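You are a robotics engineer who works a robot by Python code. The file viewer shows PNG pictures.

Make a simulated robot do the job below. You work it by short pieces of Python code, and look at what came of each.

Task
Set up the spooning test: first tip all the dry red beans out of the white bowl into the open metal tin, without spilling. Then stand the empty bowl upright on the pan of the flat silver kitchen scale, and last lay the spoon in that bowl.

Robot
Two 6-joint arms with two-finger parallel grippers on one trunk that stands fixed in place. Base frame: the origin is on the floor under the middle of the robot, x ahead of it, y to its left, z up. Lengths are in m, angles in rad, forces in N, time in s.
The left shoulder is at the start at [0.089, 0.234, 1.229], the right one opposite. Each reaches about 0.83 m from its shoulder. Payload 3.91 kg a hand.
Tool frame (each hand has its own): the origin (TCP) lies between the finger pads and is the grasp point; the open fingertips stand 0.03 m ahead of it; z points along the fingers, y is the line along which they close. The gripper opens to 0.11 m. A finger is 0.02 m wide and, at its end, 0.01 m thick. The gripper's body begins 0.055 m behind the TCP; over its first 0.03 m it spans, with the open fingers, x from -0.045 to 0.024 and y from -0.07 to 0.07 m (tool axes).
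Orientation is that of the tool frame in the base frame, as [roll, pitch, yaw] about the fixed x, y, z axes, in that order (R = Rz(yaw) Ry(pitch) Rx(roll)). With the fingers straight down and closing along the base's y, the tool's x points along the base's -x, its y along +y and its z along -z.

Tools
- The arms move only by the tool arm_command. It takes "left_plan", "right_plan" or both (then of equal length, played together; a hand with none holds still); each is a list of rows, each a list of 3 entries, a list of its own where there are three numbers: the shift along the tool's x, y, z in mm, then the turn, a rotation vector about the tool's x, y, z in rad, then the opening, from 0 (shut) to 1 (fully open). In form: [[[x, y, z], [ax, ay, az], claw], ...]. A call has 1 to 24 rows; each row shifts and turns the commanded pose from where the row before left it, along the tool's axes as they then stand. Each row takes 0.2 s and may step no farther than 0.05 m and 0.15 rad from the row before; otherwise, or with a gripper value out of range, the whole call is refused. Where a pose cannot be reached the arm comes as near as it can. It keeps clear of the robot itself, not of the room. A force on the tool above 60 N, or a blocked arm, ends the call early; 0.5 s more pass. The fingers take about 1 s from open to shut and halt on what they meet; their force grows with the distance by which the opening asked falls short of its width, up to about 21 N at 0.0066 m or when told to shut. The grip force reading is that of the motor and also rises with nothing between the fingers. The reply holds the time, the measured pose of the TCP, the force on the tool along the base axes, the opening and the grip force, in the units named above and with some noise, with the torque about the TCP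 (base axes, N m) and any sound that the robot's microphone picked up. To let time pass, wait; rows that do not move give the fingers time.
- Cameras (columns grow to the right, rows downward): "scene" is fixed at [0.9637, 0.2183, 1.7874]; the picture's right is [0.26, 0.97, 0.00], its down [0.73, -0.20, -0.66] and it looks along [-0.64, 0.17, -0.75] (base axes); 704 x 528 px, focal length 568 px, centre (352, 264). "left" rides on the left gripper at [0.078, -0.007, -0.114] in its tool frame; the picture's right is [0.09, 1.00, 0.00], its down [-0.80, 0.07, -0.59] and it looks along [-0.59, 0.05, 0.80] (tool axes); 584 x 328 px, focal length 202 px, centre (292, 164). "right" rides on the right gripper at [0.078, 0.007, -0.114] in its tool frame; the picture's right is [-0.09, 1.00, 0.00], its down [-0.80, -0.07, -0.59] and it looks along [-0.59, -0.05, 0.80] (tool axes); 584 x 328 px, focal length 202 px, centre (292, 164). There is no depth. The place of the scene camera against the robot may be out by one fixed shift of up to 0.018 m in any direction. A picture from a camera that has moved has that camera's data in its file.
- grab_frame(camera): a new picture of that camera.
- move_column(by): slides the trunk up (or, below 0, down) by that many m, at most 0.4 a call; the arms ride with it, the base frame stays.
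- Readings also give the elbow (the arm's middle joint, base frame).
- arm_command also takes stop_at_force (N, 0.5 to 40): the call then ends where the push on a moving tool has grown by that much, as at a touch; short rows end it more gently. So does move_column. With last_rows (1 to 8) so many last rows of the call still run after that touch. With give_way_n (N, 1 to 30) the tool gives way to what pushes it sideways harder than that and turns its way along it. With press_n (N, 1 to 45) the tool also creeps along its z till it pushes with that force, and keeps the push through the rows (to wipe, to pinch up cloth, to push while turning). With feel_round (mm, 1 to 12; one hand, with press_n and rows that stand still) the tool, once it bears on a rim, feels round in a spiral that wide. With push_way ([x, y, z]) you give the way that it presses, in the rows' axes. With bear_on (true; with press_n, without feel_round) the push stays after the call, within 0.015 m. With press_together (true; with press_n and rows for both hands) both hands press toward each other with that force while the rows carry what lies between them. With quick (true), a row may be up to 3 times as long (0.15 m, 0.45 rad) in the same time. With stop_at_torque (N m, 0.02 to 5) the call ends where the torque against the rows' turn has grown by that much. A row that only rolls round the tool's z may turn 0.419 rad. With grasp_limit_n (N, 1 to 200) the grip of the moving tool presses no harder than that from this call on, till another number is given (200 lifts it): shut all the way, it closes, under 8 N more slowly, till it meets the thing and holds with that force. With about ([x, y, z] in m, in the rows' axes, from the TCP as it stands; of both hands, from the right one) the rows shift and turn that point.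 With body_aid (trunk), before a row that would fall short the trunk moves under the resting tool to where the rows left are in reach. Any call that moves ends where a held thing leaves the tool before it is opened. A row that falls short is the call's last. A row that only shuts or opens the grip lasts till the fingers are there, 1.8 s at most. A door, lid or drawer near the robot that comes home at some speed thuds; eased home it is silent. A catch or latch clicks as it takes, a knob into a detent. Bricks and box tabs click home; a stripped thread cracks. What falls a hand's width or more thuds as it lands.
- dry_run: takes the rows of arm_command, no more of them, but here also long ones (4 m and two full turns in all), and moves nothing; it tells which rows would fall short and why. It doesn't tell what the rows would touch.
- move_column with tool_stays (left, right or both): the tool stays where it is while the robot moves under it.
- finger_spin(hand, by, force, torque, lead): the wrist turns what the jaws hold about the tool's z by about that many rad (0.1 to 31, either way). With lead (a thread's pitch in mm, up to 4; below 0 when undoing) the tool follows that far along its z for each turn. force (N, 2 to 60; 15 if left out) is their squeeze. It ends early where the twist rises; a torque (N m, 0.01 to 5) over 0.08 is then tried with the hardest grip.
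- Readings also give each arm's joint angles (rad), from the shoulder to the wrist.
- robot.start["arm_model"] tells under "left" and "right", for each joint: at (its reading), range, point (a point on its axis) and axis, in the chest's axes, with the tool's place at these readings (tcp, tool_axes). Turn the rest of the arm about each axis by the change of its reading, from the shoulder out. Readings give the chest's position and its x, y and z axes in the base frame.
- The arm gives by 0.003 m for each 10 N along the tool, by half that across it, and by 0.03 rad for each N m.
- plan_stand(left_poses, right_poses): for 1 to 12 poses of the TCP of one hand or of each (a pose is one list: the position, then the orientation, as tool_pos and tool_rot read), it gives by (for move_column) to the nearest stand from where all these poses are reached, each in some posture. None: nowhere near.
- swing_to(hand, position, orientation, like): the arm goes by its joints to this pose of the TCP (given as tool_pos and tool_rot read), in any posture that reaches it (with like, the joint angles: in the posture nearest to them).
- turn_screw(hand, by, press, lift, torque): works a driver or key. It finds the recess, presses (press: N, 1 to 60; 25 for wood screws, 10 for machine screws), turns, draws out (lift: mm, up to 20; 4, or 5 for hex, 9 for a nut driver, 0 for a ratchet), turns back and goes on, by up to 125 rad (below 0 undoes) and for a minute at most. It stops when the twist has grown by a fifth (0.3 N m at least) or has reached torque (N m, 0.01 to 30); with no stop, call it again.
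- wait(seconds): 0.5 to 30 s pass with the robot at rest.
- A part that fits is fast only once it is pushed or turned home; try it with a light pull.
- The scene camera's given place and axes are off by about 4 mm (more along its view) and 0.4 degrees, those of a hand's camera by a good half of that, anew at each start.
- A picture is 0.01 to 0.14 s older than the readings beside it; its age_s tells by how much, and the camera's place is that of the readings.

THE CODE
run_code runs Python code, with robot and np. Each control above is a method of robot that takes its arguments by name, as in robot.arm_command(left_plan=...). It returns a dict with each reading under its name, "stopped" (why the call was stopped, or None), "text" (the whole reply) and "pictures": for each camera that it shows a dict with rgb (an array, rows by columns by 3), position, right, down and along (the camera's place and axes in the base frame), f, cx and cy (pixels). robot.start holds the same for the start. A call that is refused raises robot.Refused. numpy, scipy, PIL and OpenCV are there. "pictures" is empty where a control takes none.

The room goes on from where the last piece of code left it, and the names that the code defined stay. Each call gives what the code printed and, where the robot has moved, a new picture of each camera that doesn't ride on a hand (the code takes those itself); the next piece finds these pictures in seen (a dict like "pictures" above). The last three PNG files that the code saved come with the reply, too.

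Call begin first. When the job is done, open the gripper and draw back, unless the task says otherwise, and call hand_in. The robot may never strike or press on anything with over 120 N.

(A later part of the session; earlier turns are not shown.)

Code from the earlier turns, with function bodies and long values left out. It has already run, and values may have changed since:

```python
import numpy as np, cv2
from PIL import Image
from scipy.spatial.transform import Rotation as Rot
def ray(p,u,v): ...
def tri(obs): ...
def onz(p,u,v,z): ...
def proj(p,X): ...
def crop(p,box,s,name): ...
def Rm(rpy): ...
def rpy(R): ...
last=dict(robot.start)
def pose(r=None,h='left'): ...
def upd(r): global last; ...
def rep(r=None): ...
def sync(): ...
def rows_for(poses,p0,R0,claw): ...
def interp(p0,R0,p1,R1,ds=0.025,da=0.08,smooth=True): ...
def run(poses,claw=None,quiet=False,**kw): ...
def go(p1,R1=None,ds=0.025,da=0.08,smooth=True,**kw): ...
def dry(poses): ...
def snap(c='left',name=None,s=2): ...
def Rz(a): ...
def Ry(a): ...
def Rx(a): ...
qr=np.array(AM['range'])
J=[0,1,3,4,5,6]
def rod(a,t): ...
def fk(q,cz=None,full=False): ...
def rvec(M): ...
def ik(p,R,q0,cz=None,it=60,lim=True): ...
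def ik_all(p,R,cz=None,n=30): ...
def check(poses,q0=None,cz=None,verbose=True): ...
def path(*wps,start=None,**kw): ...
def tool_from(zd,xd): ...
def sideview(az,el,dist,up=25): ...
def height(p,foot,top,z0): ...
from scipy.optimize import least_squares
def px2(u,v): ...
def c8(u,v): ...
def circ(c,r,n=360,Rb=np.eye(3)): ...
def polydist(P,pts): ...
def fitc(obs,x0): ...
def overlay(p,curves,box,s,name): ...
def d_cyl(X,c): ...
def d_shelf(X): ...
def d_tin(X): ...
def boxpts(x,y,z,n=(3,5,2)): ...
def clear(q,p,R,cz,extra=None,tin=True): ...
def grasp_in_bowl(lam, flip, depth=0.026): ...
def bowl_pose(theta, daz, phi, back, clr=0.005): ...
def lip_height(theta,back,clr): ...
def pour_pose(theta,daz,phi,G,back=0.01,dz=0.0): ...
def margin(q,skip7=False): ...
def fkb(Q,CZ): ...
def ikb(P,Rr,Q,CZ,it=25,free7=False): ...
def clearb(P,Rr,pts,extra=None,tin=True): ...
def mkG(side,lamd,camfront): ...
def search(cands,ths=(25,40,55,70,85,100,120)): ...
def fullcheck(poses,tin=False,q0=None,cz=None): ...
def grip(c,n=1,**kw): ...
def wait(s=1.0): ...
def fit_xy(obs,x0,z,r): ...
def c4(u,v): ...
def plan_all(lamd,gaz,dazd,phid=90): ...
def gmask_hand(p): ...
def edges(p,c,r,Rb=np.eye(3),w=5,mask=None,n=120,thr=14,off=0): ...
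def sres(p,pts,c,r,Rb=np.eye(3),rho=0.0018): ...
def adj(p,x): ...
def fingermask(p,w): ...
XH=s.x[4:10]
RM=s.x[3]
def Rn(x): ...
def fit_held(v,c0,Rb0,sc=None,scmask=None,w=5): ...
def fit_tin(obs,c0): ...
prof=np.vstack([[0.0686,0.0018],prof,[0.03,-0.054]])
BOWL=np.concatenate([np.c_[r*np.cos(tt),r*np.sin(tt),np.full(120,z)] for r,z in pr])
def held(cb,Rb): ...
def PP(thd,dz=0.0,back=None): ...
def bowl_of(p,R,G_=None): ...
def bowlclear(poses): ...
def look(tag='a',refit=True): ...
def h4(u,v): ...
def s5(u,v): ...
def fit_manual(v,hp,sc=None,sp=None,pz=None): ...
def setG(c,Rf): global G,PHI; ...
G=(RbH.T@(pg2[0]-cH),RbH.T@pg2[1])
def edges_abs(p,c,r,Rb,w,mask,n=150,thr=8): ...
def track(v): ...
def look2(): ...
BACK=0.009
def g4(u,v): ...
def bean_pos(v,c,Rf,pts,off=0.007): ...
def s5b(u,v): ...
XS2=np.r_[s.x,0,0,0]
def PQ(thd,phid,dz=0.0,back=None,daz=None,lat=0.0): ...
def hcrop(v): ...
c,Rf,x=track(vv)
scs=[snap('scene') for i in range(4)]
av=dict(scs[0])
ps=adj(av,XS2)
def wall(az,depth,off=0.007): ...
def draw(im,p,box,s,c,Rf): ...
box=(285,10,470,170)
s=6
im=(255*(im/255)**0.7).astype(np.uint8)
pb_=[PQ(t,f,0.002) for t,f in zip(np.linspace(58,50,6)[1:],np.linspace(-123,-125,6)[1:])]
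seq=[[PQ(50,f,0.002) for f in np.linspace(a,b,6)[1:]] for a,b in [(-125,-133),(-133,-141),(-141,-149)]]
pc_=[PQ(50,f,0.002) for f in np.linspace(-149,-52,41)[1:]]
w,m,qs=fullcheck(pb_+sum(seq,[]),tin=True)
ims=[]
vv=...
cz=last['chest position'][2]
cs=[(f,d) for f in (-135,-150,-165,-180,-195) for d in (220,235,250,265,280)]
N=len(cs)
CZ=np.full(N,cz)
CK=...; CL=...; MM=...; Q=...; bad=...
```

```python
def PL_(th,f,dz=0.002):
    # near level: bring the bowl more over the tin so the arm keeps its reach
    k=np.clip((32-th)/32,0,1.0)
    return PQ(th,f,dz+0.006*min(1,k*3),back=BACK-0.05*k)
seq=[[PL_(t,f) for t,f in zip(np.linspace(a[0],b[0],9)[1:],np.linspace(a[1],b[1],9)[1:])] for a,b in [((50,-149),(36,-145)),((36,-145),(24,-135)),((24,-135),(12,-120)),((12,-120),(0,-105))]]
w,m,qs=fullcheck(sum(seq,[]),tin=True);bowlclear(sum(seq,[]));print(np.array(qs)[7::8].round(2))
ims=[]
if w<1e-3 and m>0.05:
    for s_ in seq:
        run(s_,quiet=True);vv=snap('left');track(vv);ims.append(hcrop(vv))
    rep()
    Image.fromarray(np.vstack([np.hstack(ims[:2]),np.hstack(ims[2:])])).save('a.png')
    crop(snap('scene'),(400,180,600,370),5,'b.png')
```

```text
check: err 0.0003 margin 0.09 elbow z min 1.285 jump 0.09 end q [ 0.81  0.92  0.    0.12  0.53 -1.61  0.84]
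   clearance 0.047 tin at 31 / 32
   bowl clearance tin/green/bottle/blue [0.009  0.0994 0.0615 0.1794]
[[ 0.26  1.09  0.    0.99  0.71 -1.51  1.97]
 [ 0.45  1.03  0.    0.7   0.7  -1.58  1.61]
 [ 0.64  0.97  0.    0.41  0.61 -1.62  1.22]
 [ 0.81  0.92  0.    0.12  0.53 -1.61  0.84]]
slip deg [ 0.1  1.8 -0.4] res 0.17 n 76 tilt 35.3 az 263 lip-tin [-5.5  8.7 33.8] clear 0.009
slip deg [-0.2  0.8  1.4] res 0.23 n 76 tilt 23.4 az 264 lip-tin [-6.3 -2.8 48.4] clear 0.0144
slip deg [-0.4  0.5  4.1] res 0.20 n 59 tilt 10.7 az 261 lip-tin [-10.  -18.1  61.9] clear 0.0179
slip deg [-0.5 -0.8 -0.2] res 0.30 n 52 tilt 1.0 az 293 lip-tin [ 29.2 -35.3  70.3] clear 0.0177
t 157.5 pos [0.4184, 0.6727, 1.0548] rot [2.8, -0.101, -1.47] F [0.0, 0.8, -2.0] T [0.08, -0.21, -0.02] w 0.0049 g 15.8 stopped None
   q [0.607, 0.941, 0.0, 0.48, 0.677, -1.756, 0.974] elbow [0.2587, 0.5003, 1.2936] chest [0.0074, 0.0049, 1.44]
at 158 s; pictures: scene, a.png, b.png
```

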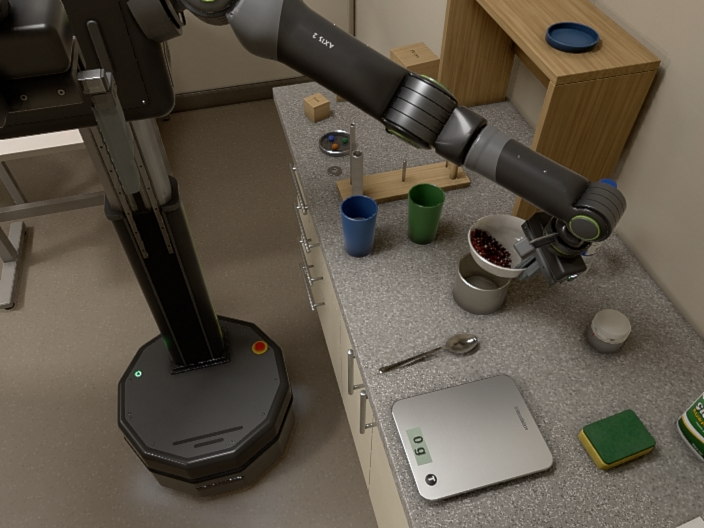

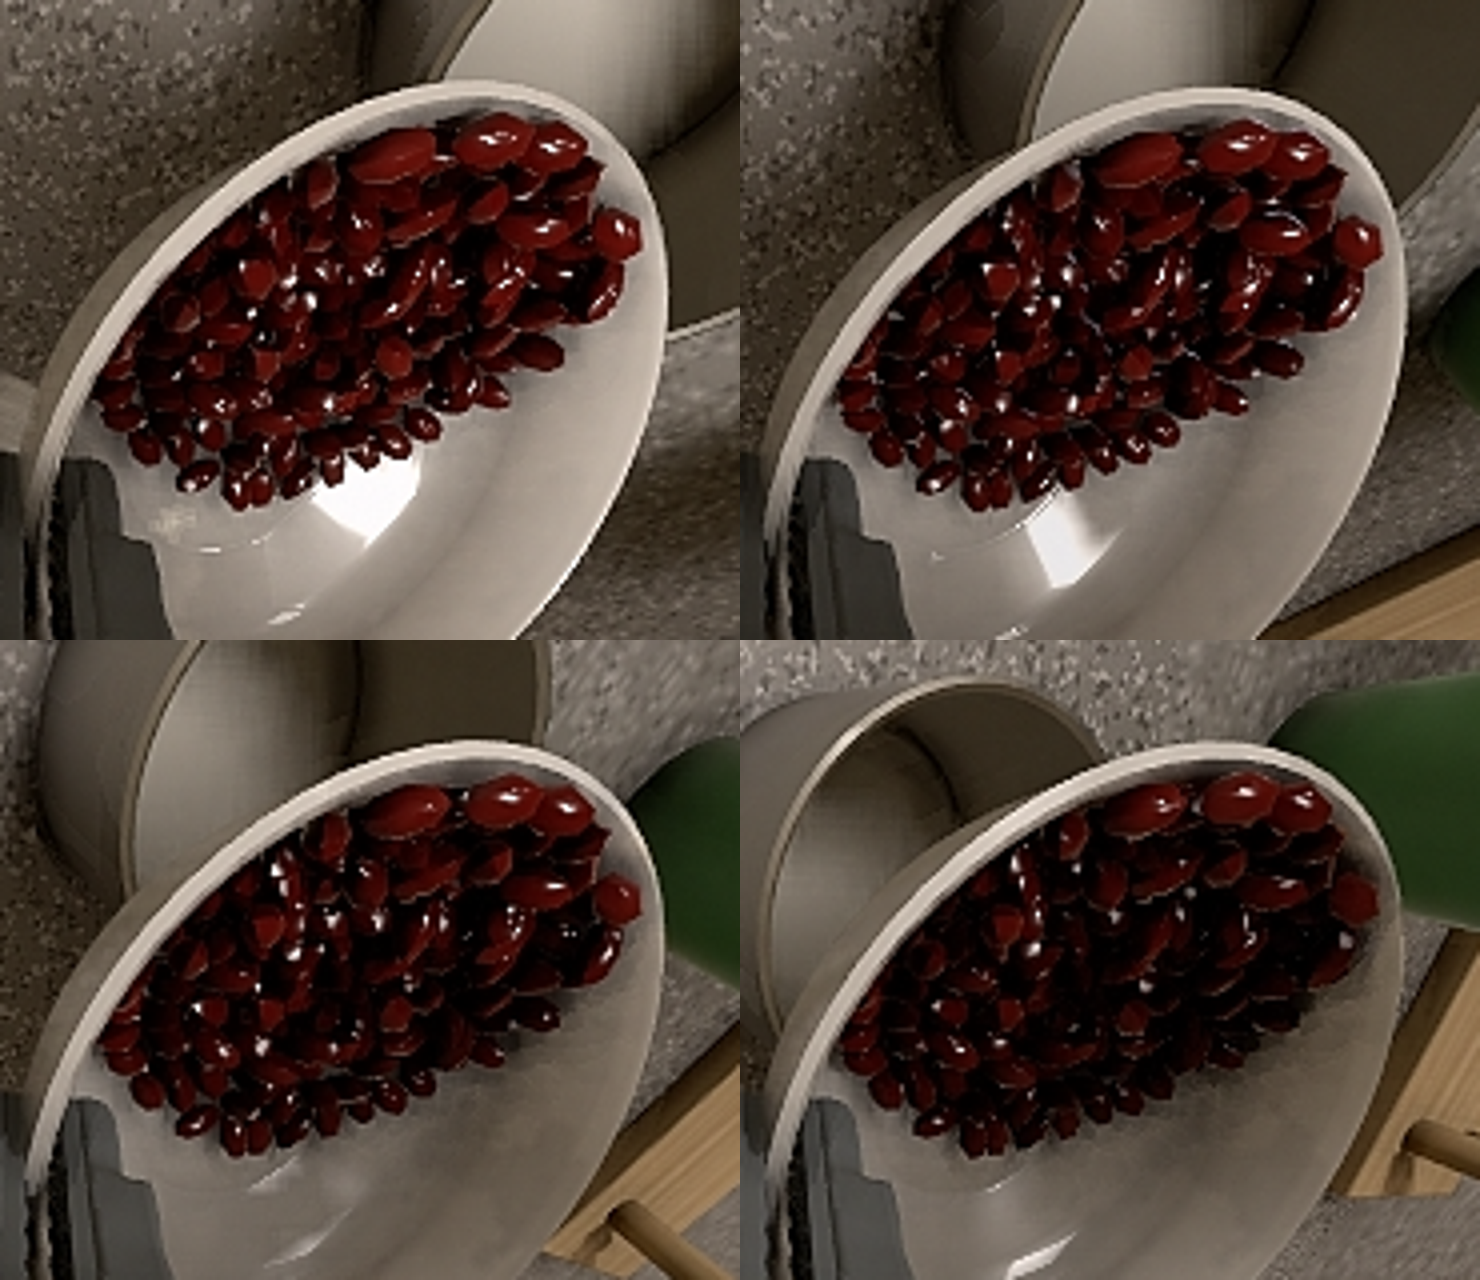

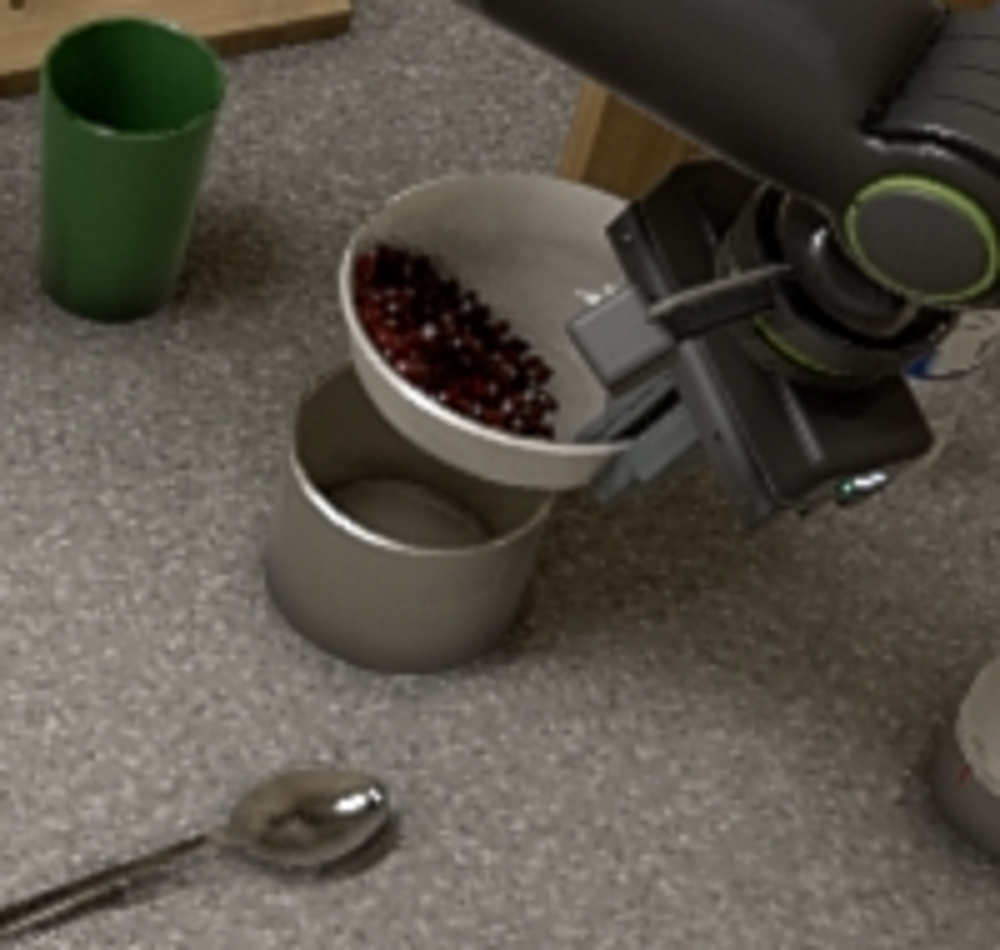

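```python
vv=snap('left');sc=snap('scene');c,Rf,x=track(vv);print(x)
overlay(adj(vv,XH),[circ(c,RM,90,Rf)],(260,10,480,210),5,'a.png')
overlay(adj(sc,XS2),[circ(c,RM,60,Rf)],(450,190,600,300),7,'b.png')
cs=[d for d in range(-60,91,15)];N=len(cs);CZ=np.full(N,cz)
Q=np.tile(np.array([0.2,0.9,0,1.3,0.9,-1.6,0.0]),(N,1));MM=np.full((N,7),9.);CL=np.full(N,9.);CK=np.array(['']*N,dtype='U12');bad=np.zeros(N)
for th in [5,15,25,35,45,52]:
    pp=[pour_pose(np.radians(th),np.radians(d),np.radians(78),G,back=0.0,dz=0.008) for d in cs]
    P=np.array([a[0] for a in pp]);Rr=np.array([a[1] for a in pp]);E_=np.array([BOWL[::37]@a[3].T+a[2] for a in pp]);Q[:,3]=np.maximum(Q[:,3],0.4)
    Q,e,pts=ikb(P,Rr,Q,CZ,it=30);bad=np.where((e>1e-3)&(bad==0),th,bad);MM=np.minimum(MM,np.minimum(Q-qr[:,0],qr[:,1]-Q))
    c_,k=clearb(P,Rr,pts,E_,tin=True);CK=np.where(c_<CL,k,CK);CL=np.minimum(CL,c_)
for i in range(N):print(cs[i],'bad at',bad[i],MM[i,J].round(2),'cl %.3f'%CL[i],CK[i],Q[i].round(2))
```

```text
slip deg [-0.5 -0.8 -0.1] res 0.28 n 53 tilt 0.9 az 293 lip-tin [ 29.  -35.2  70.4] clear 0.0177
[-0.0082 -0.0131 -0.0018 -0.     -0.0001  0.0001]
-60 bad at 0.0 [0.52 1.14 0.68 2.05 0.29 1.94] cl 0.046 peg [-0.26  0.74  0.    1.77 -0.34 -1.72 -1.06]
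-45 bad at 0.0 [0.61 1.08 0.67 2.11 0.06 2.  ] cl 0.034 peg [-0.12  0.68  0.    1.68 -0.36 -1.95 -1.  ]
-30 bad at 35.0 [0.73 1.04 0.65 2.14 0.   2.1 ] cl 0.046 tin [ 0.02  0.64  0.    1.54 -0.34 -2.01 -0.9 ]
-15 bad at 25.0 [0.85 1.03 0.67 2.16 0.   2.25] cl 0.039 b_green [ 0.16  0.63  0.    1.37 -0.27 -2.01 -0.75]
0 bad at 25.0 [0.98 1.04 0.72 2.17 0.   2.45] cl 0.028 b_green [ 0.3   0.64  0.    1.15 -0.12 -2.01 -0.55]
15 bad at 15.0 [1.09 1.07 0.81 2.16 0.   2.59] cl 0.024 b_green [ 0.45  0.66  0.    0.86  0.05 -2.01 -0.33]
30 bad at 15.0 [1.2  1.09 0.4  2.14 0.   2.4 ] cl 0.028 b_green [ 0.64  0.69  0.    0.43  0.18 -2.01 -0.15]
45 bad at 5.0 [1.3  1.13 0.23 2.08 0.   2.2 ] cl 0.039 b_green [ 0.63  0.73  0.    0.43  0.42 -2.01  0.04]
60 bad at 5.0 [1.39 1.18 0.44 2.   0.   2.02] cl 0.046 tin [ 0.59  0.78  0.    0.47  0.72 -2.01  0.29]
75 bad at 15.0 [1.47 1.22 0.4  1.87 0.   1.85] cl 0.046 tin [ 0.57  0.82  0.    0.43  0.99 -2.01  0.53]
90 bad at 35.0 [1.55 1.26 0.26 1.56 0.   1.7 ] cl 0.046 tin [ 0.51  0.86  0.    0.43  1.31 -2.01  0.82]
at 158 s; pictures: a.png, b.png
```

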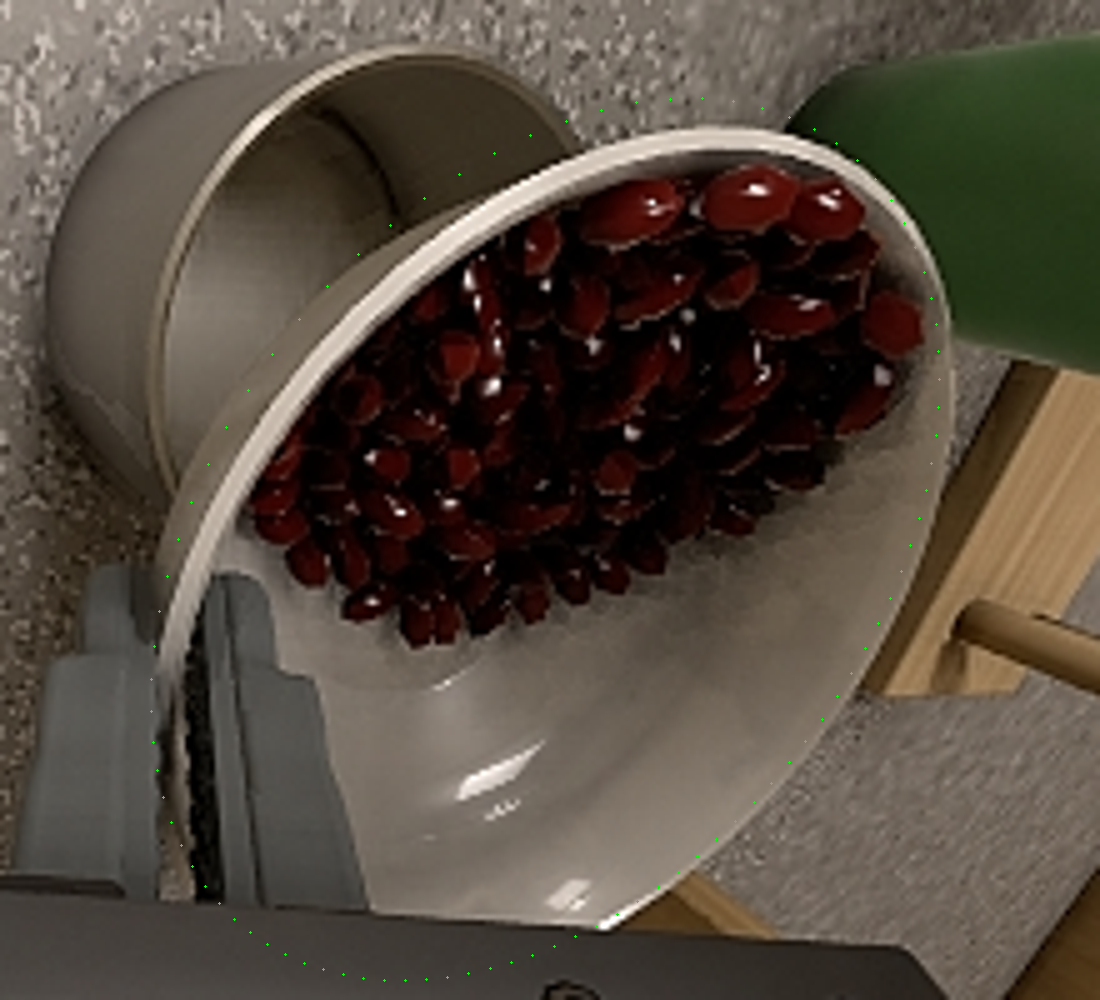

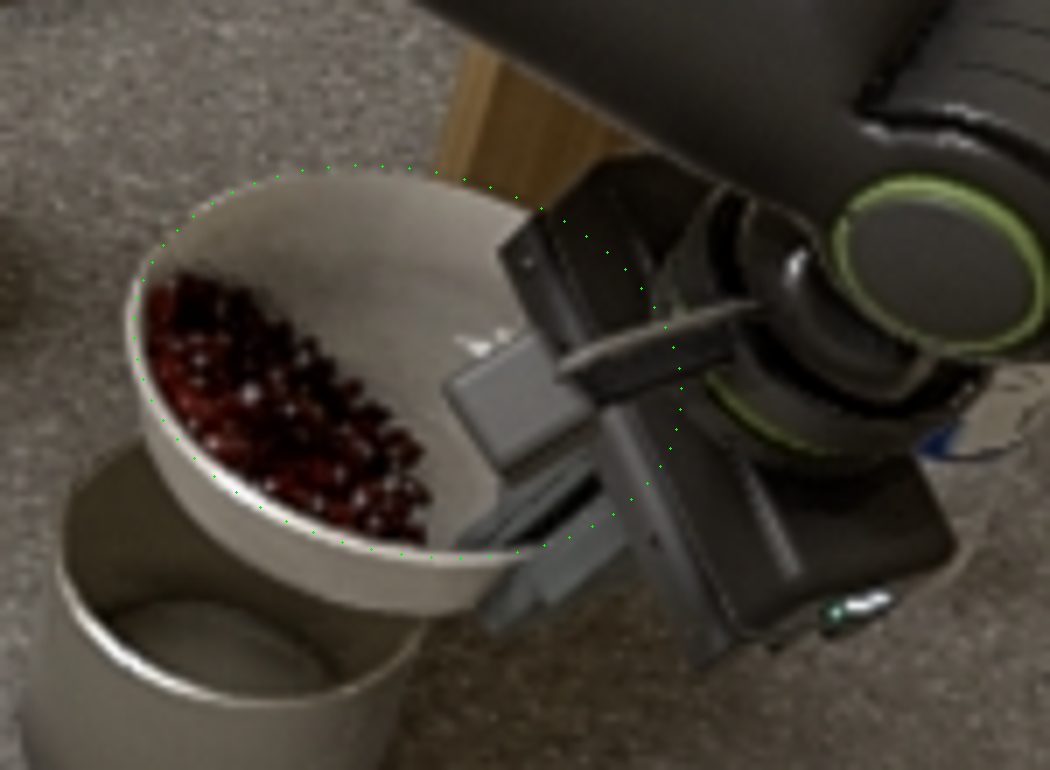

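```python
def k5(u,v):return (260+(u+0.5)/5-0.5,10+(v+0.5)/5-0.5)
def s7(u,v):return (450+(u+0.5)/7-0.5,190+(v+0.5)/7-0.5)
def fit_manual(v,hp,sc=None,sp=None,xs=None,sig=0.0015):
    p,R=pose();cb,Rb=bowl_of(p,R);piv=p+R[:,2]*0.014;xs=XS2 if xs is None else xs
    def mk(x):
        Rr=Rot.from_rotvec(R@x[:3]).as_matrix();return piv+Rr@(cb-piv)+R@x[3:],Rr@Rb
    def f(x):
        c,R_=mk(x);o=[sres(adj(v,XH),np.array(hp),c,RM,R_),x[3:]/sig]
        if sp is not None:o.append(0.5*sres(adj(sc,xs),np.array(sp),c,RM,R_))
        return np.concatenate(o)
    s=least_squares(f,np.zeros(6),x_scale=[.01]*3+[.001]*3,loss='soft_l1',f_scale=0.7);c,Rf=mk(s.x);zz=Rf[:,2]
    print('rot(tool) deg',np.degrees(s.x[:3]).round(1),'shift',(s.x[3:]*1000).round(1),'res',np.abs(s.fun).round(1))
    print(' tilt %.1f az %.0f'%(np.degrees(np.arccos(zz[2])),np.degrees(np.arctan2(zz[1],zz[0]))%360),'centre',c)
    return c,Rf
hp=[k5(*a) for a in [(725,127),(600,145),(480,205),(360,303),(250,440),(185,570),(850,158),(925,240),(956,390),(935,540),(870,690),(760,825),(610,928)]]
sp=[s7(*a) for a in [(350,167),(230,195),(150,260),(124,325),(165,440),(270,520),(400,563),(480,570),(480,190)]]
c,Rf=fit_manual(vv,hp,sc,sp,sig=0.003)
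overlay(adj(vv,XH),[circ(c,RM,90,Rf)],(260,10,480,210),5,'a.png')
p,R=pose();G=(Rf.T@(p-c),Rf.T@R);print(G[0],G[1][:,2]);sync()
yaw0=np.degrees(np.arctan2(Rf[1,0],Rf[0,0]));print(yaw0)
def PB(th,dz=0.008):return pour_pose(np.radians(th),np.radians(-60),np.radians(78),G,back=0.0,dz=dz)[:2]
yw=[held(np.array([0.352,0.655,1.062])*(1-a)+np.array([0.325,0.675,1.062])*a,Rz(np.radians(yaw0*(1-a)-138*a))) for a in np.linspace(0,1,7)]
yp=path(*yw,PB(5),ds=0.012,da=0.06,smooth=False)
w,m,qs=fullcheck(yp+[PB(t) for t in range(10,51,5)],tin=True);bowlclear(yp);print(np.array(qs)[::6].round(2))
dry(yw+[PB(t) for t in range(5,51,5)])
```

```text
rot(tool) deg [-0.7 -0.1  3.9] shift [-0.2  2.6  1.5] res [0.1 0.2 0.4 0.6 0.3 0.3 0.5 0.1 0.9 0.1 1.2 0.9 1.  0.1 0.9 0.5 1.2 1.1
 0.2 0.9 1.6 1.5 1.4 1.5 1.5]
 tilt 1.1 az 87 centre [0.3498 0.6631 1.0556]
[ 0.0692  0.002  -0.0005] [-0.3329 -0.0738 -0.9401]
6.334778194559566
check: err 0.0000 margin 0.14 elbow z min 1.192 jump 0.14 end q [-0.27  0.76  0.    1.79 -0.28 -1.73 -0.97]
   clearance 0.042 tin at 17 / 54
   bowl clearance tin/green/bottle/blue [0.0156 0.0829 0.0637 0.1759]
[[ 0.63  0.93  0.    0.47  0.65 -1.75  0.99]
 [ 0.45  0.92  0.    0.85  0.66 -1.84  0.83]
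 [ 0.3   0.92  0.    1.14  0.66 -1.87  0.64]
 [ 0.14  0.95  0.    1.39  0.67 -1.83  0.43]
 [-0.02  1.01  0.    1.6   0.7  -1.72  0.21]
 [-0.22  1.12  0.    1.74  0.75 -1.51 -0.01]
 [-0.44  1.27  0.    1.82  0.82 -1.2  -0.24]
 [-0.67  1.43  0.    1.8   0.91 -0.82 -0.51]
 [-0.44  1.11  0.    1.84  0.39 -1.42 -0.64]]
every row is in reach
at 158 s; pictures: scene, a.png
```

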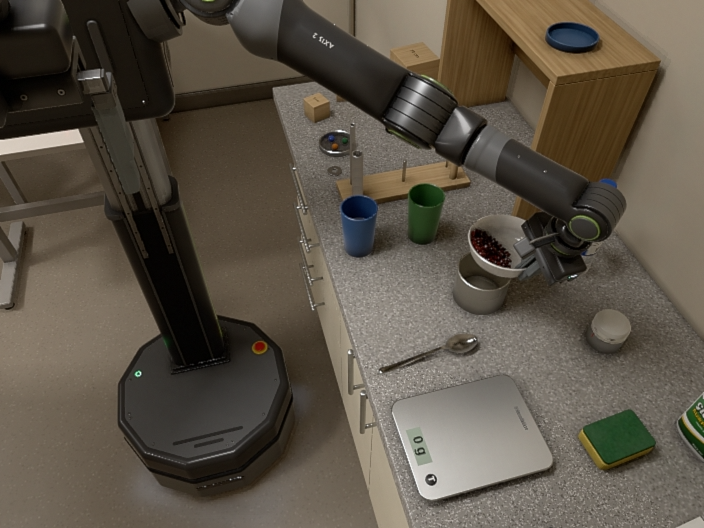

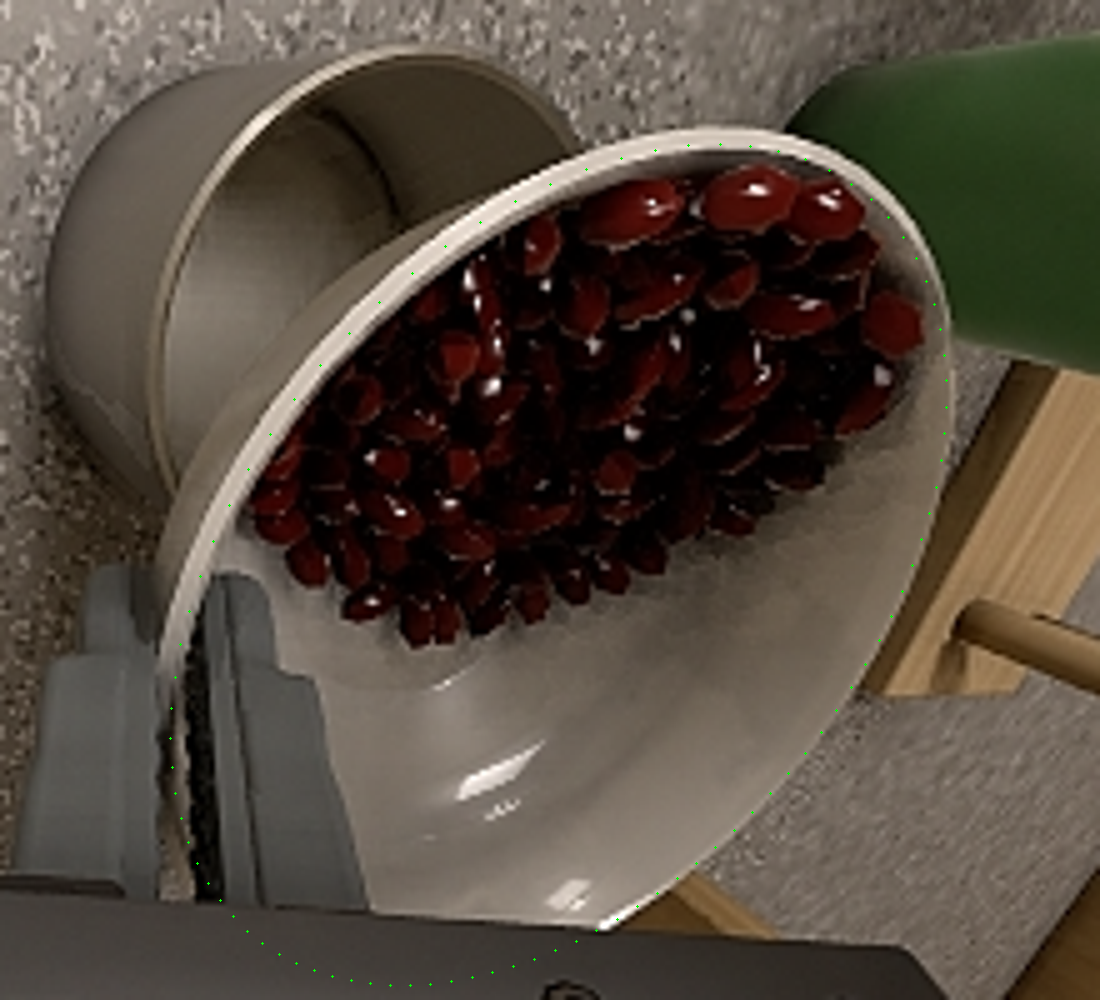

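```python
def hcrop(v):
    im=Image.fromarray(v['rgb']).crop((285,15,470,200));return np.array(im.resize((185*4,185*4),Image.BICUBIC).point(lambda a:255*(a/255)**0.8))
def grid(ims,name='a.png'):
    ims=list(ims)
    while len(ims)%2:ims.append(ims[-1]*0)
    Image.fromarray(np.vstack([np.hstack(ims[i:i+2]) for i in range(0,len(ims),2)])).save(name)
run(yp)
ims=[]
for a,b in [(5,14),(14,20),(20,26),(26,32)]:
    run([PB(t) for t in np.linspace(a,b,8)[1:]],quiet=True);vv=snap('left');ims.append(hcrop(vv))
rep();grid(ims);crop(snap('scene'),(400,170,600,360),5,'b.png')
```

```text
t 168.2 pos [0.2636, 0.6416, 1.0497] rot [2.784, -0.171, 2.301] F [0.0, -0.7, -2.8] T [-0.17, 0.14, -0.01] w 0.0049 g 16.8 stopped None
   q [-0.667, 1.379, 0.0, 1.806, 0.792, -0.906, -0.49] elbow [-0.0088, 0.5758, 1.3942] chest [0.0047, 0.0056, 1.4392]
   err mm [-3.2948 -0.8503 -4.3304] rad [0.0037 0.0012 0.0048]
t 175.5 pos [0.2684, 0.6355, 1.0528] rot [2.677, -0.631, 2.342] F [-0.5, -0.4, -3.8] T [-0.16, 0.12, 0.03] w 0.0049 g 16.1 stopped None
   q [-0.396, 1.012, 0.0, 1.869, 0.209, -1.562, -0.703] elbow [-0.0072, 0.5261, 1.2651] chest [0.0049, 0.0051, 1.4392]
at 175 s; pictures: scene, a.png, b.png
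```

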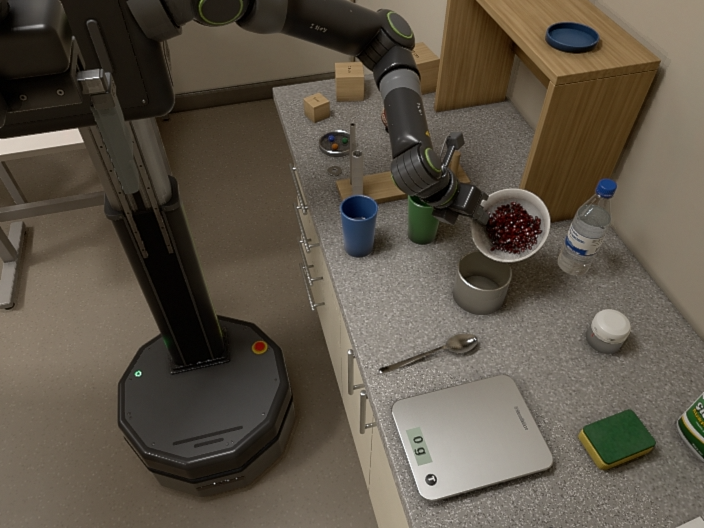

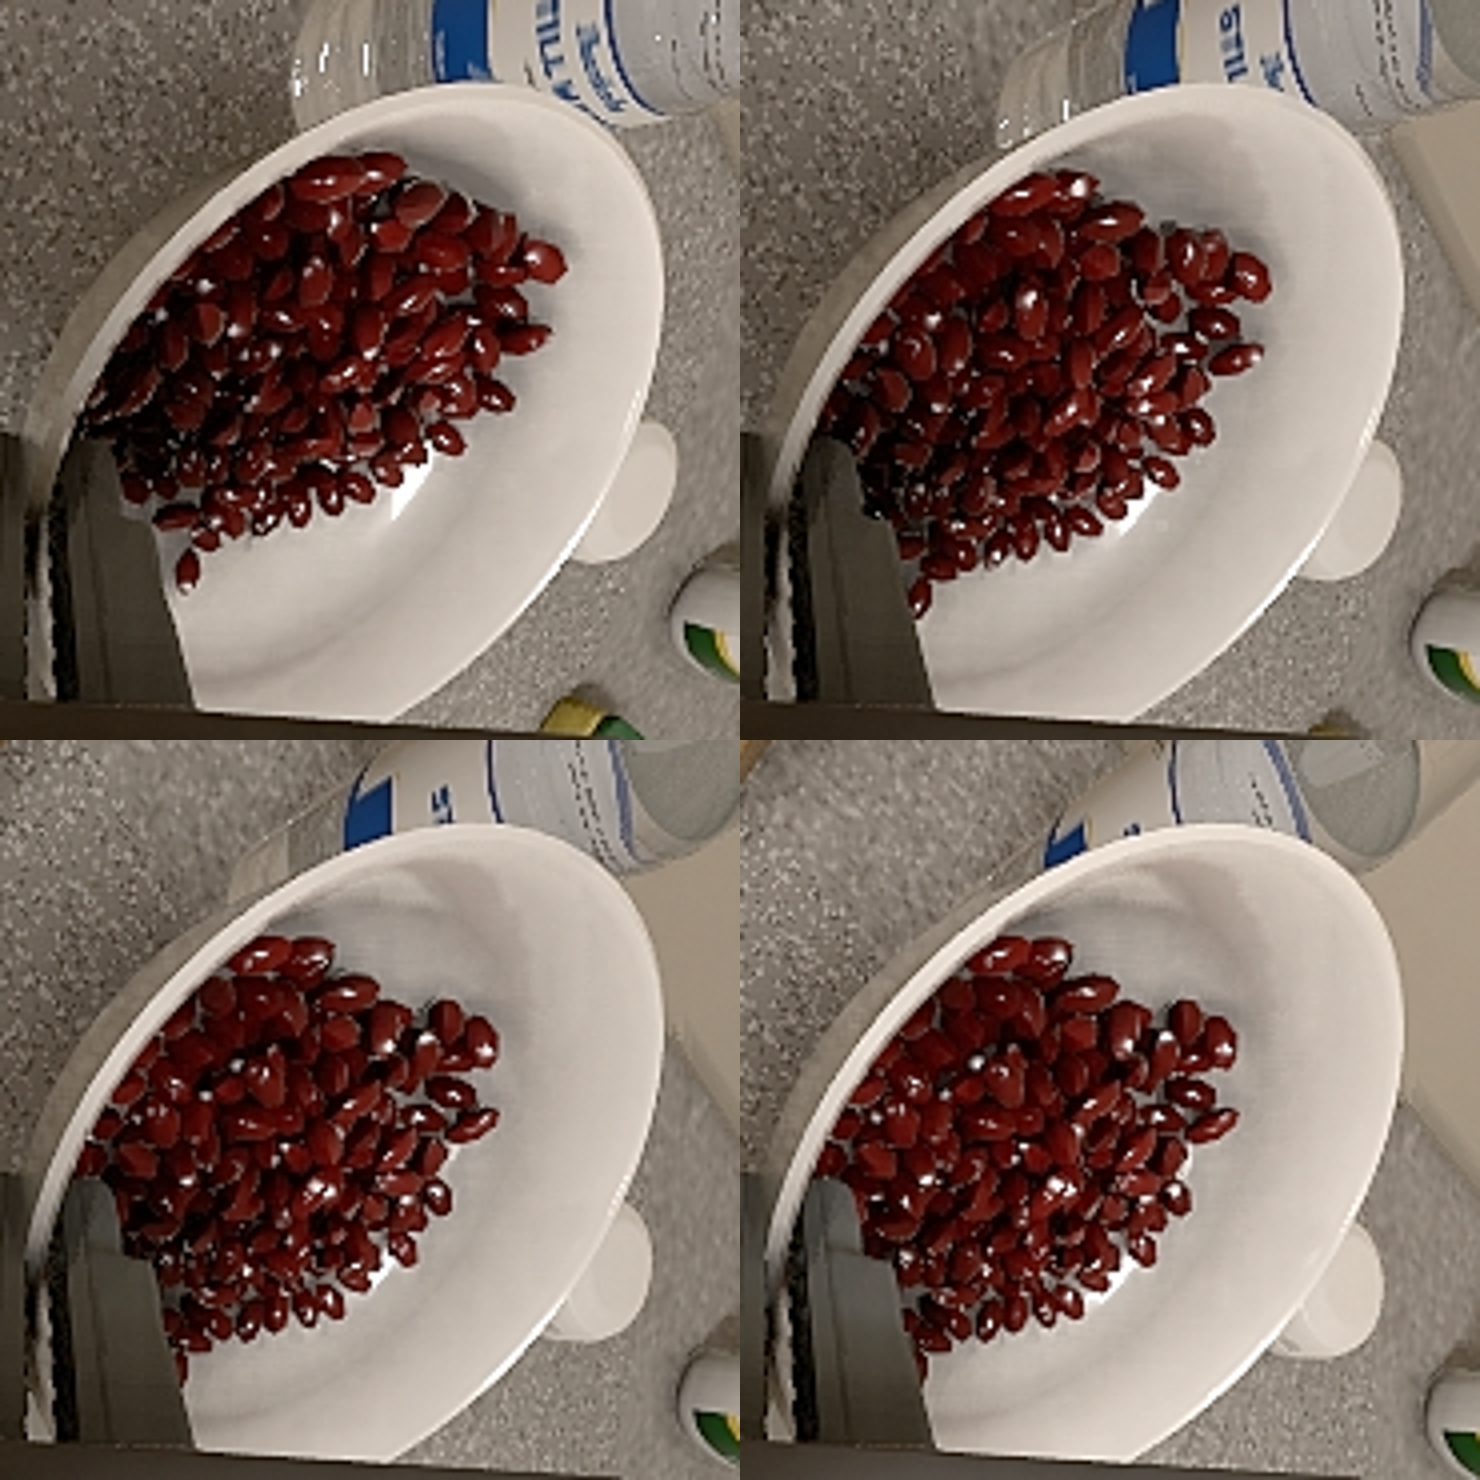

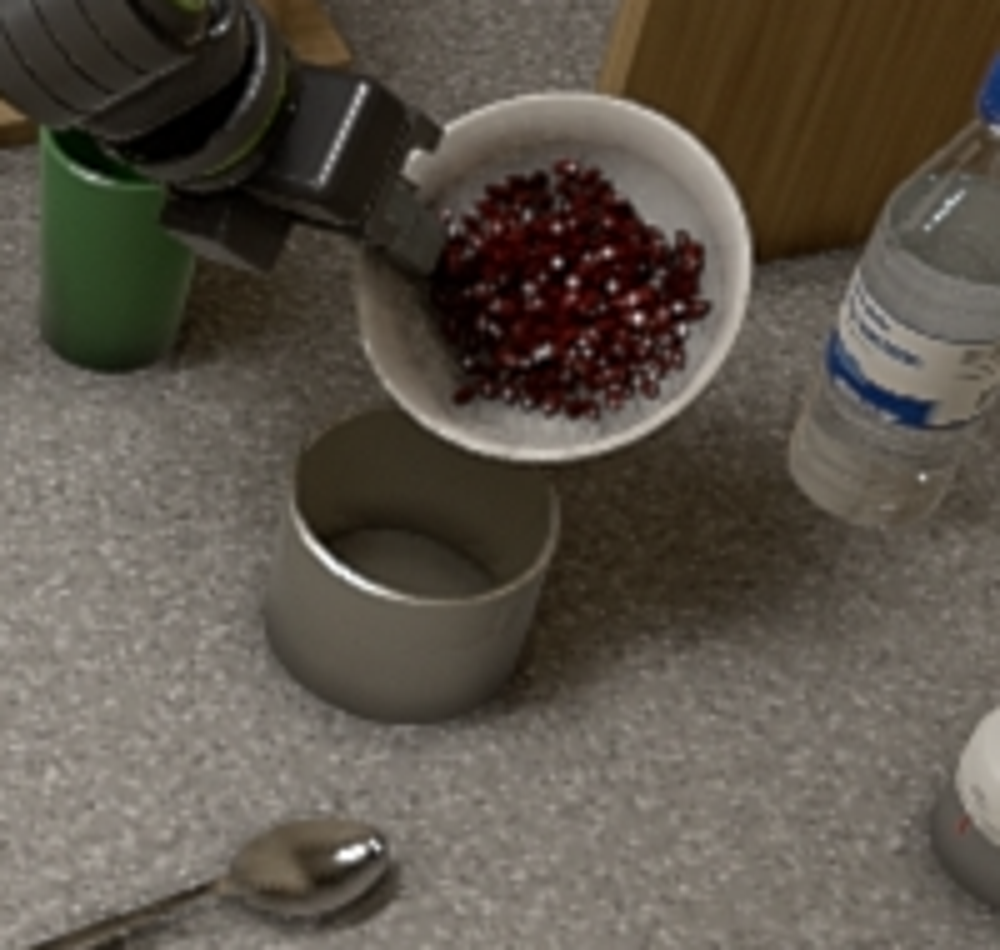

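```python
def feas(cs,ths,q0):
    N=len(cs);CZ=np.full(N,last['chest position'][2])
    Q=np.tile(np.array(q0,float),(N,1));out=[[] for _ in cs]
    for th in ths:
        pp=[pour_pose(np.radians(th),np.radians(d),np.radians(f),G,back=0.008) for f,d in cs]
        P=np.array([a[0] for a in pp]);Rr=np.array([a[1] for a in pp]);E_=np.array([BOWL[::37]@a[3].T+a[2] for a in pp]);Q[:,3]=np.maximum(Q[:,3],0.4)
        Q,e,pts=ikb(P,Rr,Q,CZ,it=35);mm=np.minimum(Q-qr[:,0],qr[:,1]-Q)[:,J].min(1)
        c_,k=clearb(P,Rr,pts,E_,tin=True)
        for i in range(N):out[i].append('   X      ' if e[i]>1e-3 else '%.2f/%3d%s'%(mm[i],c_[i]*1000,k[i][:2]))
    print(ths)
    for i in range(N):print(cs[i],' '.join(out[i]))
feas([(f,d) for f in (60,80,100,120,140,160) for d in (270,285,300,315,330)],[30,50,70,85,100,112,125],last['left_joint angles'])
```

```text
[30, 50, 70, 85, 100, 112, 125]
(60, 270) 0.67/ 29ti 0.74/ 20gr 0.81/-12bl 0.77/-58bl 0.62/-63bl 0.44/-79bl    X      
(60, 285) 0.63/ 29ti 0.53/ 25gr 0.55/ -3bl 0.53/-33bl 0.44/-45bl 0.31/-45bl    X      
(60, 300) 0.37/ 29ti 0.28/ 26pe 0.30/  7bl 0.30/ -9bl 0.24/-19bl 0.15/ -8bl    X      
(60, 315) 0.15/ 29ti 0.06/ 31ti 0.08/ 16ti 0.09/  6ti 0.06/  3ti    X          X      
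(60, 330)    X          X          X          X          X          X          X      
(80, 270) 0.56/ 45gr 0.64/ 21gr 0.71/  0gr 0.77/-36bl 0.73/-65bl 0.60/-73bl 0.39/-77bl
(80, 285) 0.63/ 34gr 0.60/ 22gr 0.57/ 20gr 0.58/-22bl 0.53/-39bl 0.43/-54bl 0.28/-52bl
(80, 300) 0.55/ 40gr 0.32/ 38gr 0.31/ 16pe 0.33/ -5bl 0.30/-16bl 0.24/-22bl 0.14/-21bl
(80, 315) 0.29/ 46ti 0.08/ 37pe 0.07/ 37ti 0.10/ 13bl 0.09/  8bl 0.05/ 13bl    X      
(80, 330) 0.07/ 41gr    X          X          X          X          X          X      
(100, 270) 0.50/ 42sh 0.56/ 58gr 0.65/ 34gr 0.70/ -5bl 0.76/-45bl 0.70/-60bl 0.55/-79bl
(100, 285) 0.52/ 59sh 0.66/ 53gr 0.54/ 41gr 0.56/ 15bl 0.56/-25bl 0.51/-37bl 0.40/-44bl
(100, 300) 0.59/ 54gr 0.38/ 51gr 0.27/ 31pe 0.30/ 18pe 0.32/ -4bl 0.29/ -8bl 0.23/-15bl
(100, 315) 0.51/ 49gr 0.12/ 53gr 0.03/ 27pe 0.07/ 31bl 0.09/ 15bl 0.08/ 14bl 0.04/ 22bl
(100, 330) 0.25/ 34gr    X          X          X          X          X          X      
(120, 270) 0.52/ 30sh 0.52/ 64sh 0.62/ 68gr 0.68/ 40bl 0.73/-10bl 0.73/-35bl 0.63/-59bl
(120, 285) 0.46/ 45sh 0.60/ 76gr 0.50/ 64gr 0.48/ 35pe 0.52/ 11bl 0.52/ -9bl 0.46/-27bl
(120, 300) 0.48/ 55sh 0.49/ 73gr 0.22/ 65pe 0.22/ 19pe 0.27/ 22bl 0.29/  8bl 0.25/  0bl
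(120, 315) 0.55/ 57gr 0.21/ 64gr    X       0.00/ 39pe 0.05/ 33bl 0.06/ 29bl 0.05/ 32bl
(120, 330) 0.52/ 33gr    X          X          X          X          X          X      
(140, 270) 0.26/ 26sh 0.56/ 59sh 0.66/ 91ti 0.63/ 80ti 0.67/ 29pe 0.69/  2bl 0.65/-31bl
(140, 285) 0.53/ 29sh 0.61/ 72sh 0.45/ 91b_ 0.37/ 55pe 0.42/ 15pe 0.46/ 13bl 0.44/ -3bl
(140, 300) 0.45/ 43sh 0.61/ 75sh 0.18/ 83b_ 0.12/ 36pe 0.18/ 35pe 0.22/ 24bl 0.22/ 18bl
(140, 315) 0.44/ 51sh 0.35/ 72b_    X          X          X       0.01/ 42bl 0.01/ 48bl
(140, 330) 0.51/ 45gr 0.12/ 58b_    X          X          X          X          X      
(160, 270)    X       0.33/ 67bo 0.47/100ti 0.33/ 94ti 0.23/ 30pe 0.27/ 19pe 0.40/ -1bl
(160, 285) 0.15/ 25sh 0.58/ 68sh 0.39/ 90b_ 0.26/ 65pe 0.18/ 22pe 0.19/ 33bl 0.29/ 16bl
(160, 300) 0.55/ 26sh 0.62/ 73sh 0.15/ 84b_ 0.04/ 61pe 0.09/ 55pe 0.14/ 41bl 0.15/ 36bl
(160, 315) 0.49/ 39sh 0.42/ 70b_    X          X          X          X          X      
(160, 330) 0.44/ 48sh 0.24/ 58b_    X          X          X          X          X
at 175 s; pictures: none, as the robot has not moved
```

```python
def avg_scene(n=4):
    scs=[snap('scene') for i in range(n)];av=dict(scs[0]);av['rgb']=np.mean([s_['rgb'].astype(float) for s_ in scs],0).astype(np.uint8);return av
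def redmask(rgb):
    a=rgb.astype(float);return (a[...,0]>1.55*a[...,1]+2)&(a[...,0]>1.55*a[...,2]+2)
def surf(off=0.0065):
    P=prof[1:].copy();T=np.gradient(P,axis=0);T/=np.linalg.norm(T,axis=1)[:,None];Nn=np.c_[T[:,1],-T[:,0]]
    P=P+Nn*off;P=P[:-1];P=np.vstack([[P[0,0]+0.002,0.008],P,[0,P[-1,1]-0.002]])
    s=np.r_[0,np.cumsum(np.linalg.norm(np.diff(P,axis=0),axis=1))];return P,s
SP,SS=surf()
print(SP)
def unroll(p,c,Rf,name=None,s=6,R=75):
    # top view of the bowl's inside (bowl x right, y up)
    g=np.arange(-R,R,1/s)/1000;X,Y=np.meshgrid(g,-g);r=np.hypot(X,Y);Z=np.interp(r,SP[::-1,0],SP[::-1,1]);Z=np.minimum(Z,0.0)
    uv=proj(p,np.stack([X,Y,Z],-1)@Rf.T+c).astype(np.float32)
    im=cv2.remap(p['rgb'],uv[...,0],uv[...,1],cv2.INTER_CUBIC);return im,X,Y
av=avg_scene();vv=snap('left');c,Rf,x=track(vv)
e=edges(adj(av,XS2),c,RM+0.0018,Rf,w=4);e=e[e[:,0]>495]
s=least_squares(lambda x:np.r_[sres(adj(av,np.r_[x,0,0,0]),e,c,RM,Rf),(x-XS2[:3])/0.004],XS2[:3],x_scale=0.001,loss='soft_l1');XS3=np.r_[s.x,0,0,0];print(XS3,np.median(abs(s.fun)))
im,X,Y=unroll(adj(av,XS3),c,Rf);m=redmask(im)&(np.hypot(X,Y)<0.062)
m=cv2.morphologyEx(m.astype(np.uint8),cv2.MORPH_OPEN,np.ones((7,7)))>0
for f in range(80,281,20):
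    lat=-X[m]*np.sin(np.radians(f))+Y[m]*np.cos(np.radians(f));print(f,'lat %.0f %.0f width %.0f'%(lat.min()*1000,lat.max()*1000,np.ptp(lat)*1000))
im2,_,_=unroll(adj(vv,XH),c,Rf)
Image.fromarray(np.hstack([im,im2])).save('a.png')
```

```text
[[ 0.066   0.008 ]
 [ 0.064   0.0009]
 [ 0.0638 -0.0005]
 [ 0.0607 -0.01  ]
 [ 0.0584 -0.0184]
 [ 0.0563 -0.0256]
 [ 0.0534 -0.0322]
 [ 0.0496 -0.036 ]
 [ 0.0431 -0.0404]
 [ 0.0334 -0.0452]
 [ 0.0282 -0.0472]
 [ 0.     -0.0492]]
slip deg [0.6 0.3 1. ] res 0.07 n 76 tilt 32.7 az 302 lip-tin [-0.7  0.7 39.1] clear 0.0128
[-0.0071 -0.0045  0.0012  0.      0.      0.    ] 0.20084820982240315
80 lat -50 47 width 97
100 lat -50 52 width 103
120 lat -47 53 width 101
140 lat -50 54 width 103
160 lat -53 48 width 101
180 lat -49 52 width 102
200 lat -43 54 width 97
220 lat -43 53 width 96
240 lat -47 53 width 100
260 lat -47 50 width 97
280 lat -52 50 width 103
at 175 s; pictures: a.png
```

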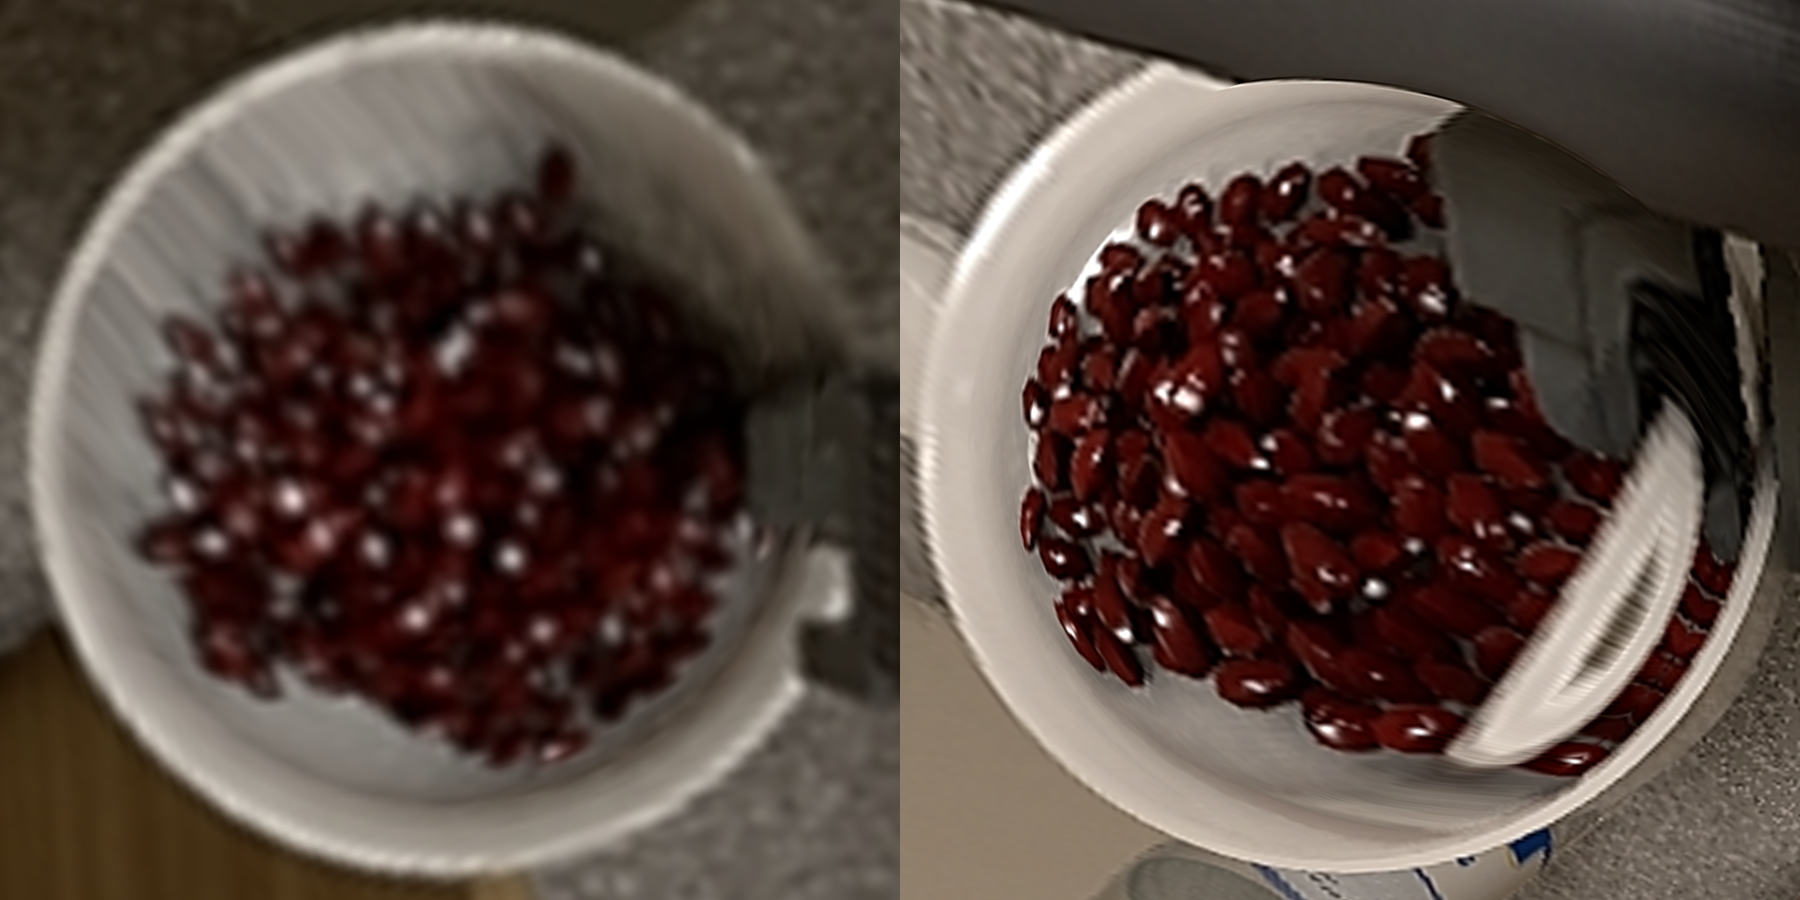

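```python
p,R=pose();G=(Rf.T@(p-c),Rf.T@R);print(G[0],G[1][:,2])
feas([(f,d) for f in (140,150,160) for d in (291,295,299)],[32,50,70,85,100,112,120,128],last['left_joint angles'])
```

```text
[ 0.0694  0.002  -0.0006] [-0.342  -0.0679 -0.9372]
[32, 50, 70, 85, 100, 112, 120, 128]
(140, 291) 0.49/ 30sh 0.63/ 75sh 0.35/ 87b_ 0.26/ 46pe 0.32/ 18pe 0.36/ 21bl 0.37/ 12bl 0.35/  6bl
(140, 295) 0.47/ 35sh 0.65/ 75sh 0.27/ 85b_ 0.20/ 40pe 0.26/ 24pe 0.30/ 23bl 0.31/ 14bl 0.29/ 10bl
(140, 299) 0.46/ 44sh 0.64/ 74sh 0.20/ 83b_ 0.14/ 37pe 0.20/ 32pe 0.24/ 24bl 0.25/ 18bl 0.23/ 17bl
(150, 291) 0.56/ 30sh 0.67/ 74sh 0.32/ 89b_ 0.21/ 53pe 0.26/ 23pe 0.32/ 29bl 0.33/ 18bl 0.31/ 14bl
(150, 295) 0.53/ 29sh 0.68/ 74sh 0.25/ 87b_ 0.15/ 50pe 0.20/ 30pe 0.25/ 30bl 0.27/ 22bl 0.26/ 20bl
(150, 299) 0.51/ 29sh 0.66/ 75sh 0.19/ 85b_ 0.09/ 49pe 0.14/ 40pe 0.19/ 34bl 0.21/ 28bl 0.20/ 28bl
(160, 291) 0.37/ 26sh 0.68/ 72sh 0.29/ 87b_ 0.16/ 61pe 0.20/ 32pe 0.19/ 36bl 0.24/ 26bl 0.27/ 23bl
(160, 295) 0.47/ 30sh 0.70/ 74sh 0.23/ 85b_ 0.11/ 60pe 0.15/ 42pe 0.19/ 39bl 0.22/ 32bl 0.22/ 31bl
(160, 299) 0.58/ 29sh 0.65/ 73sh 0.17/ 84b_ 0.05/ 61pe 0.09/ 52pe 0.15/ 42bl 0.16/ 35bl 0.16/ 35bl
at 175 s; pictures: none, as the robot has not moved
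```

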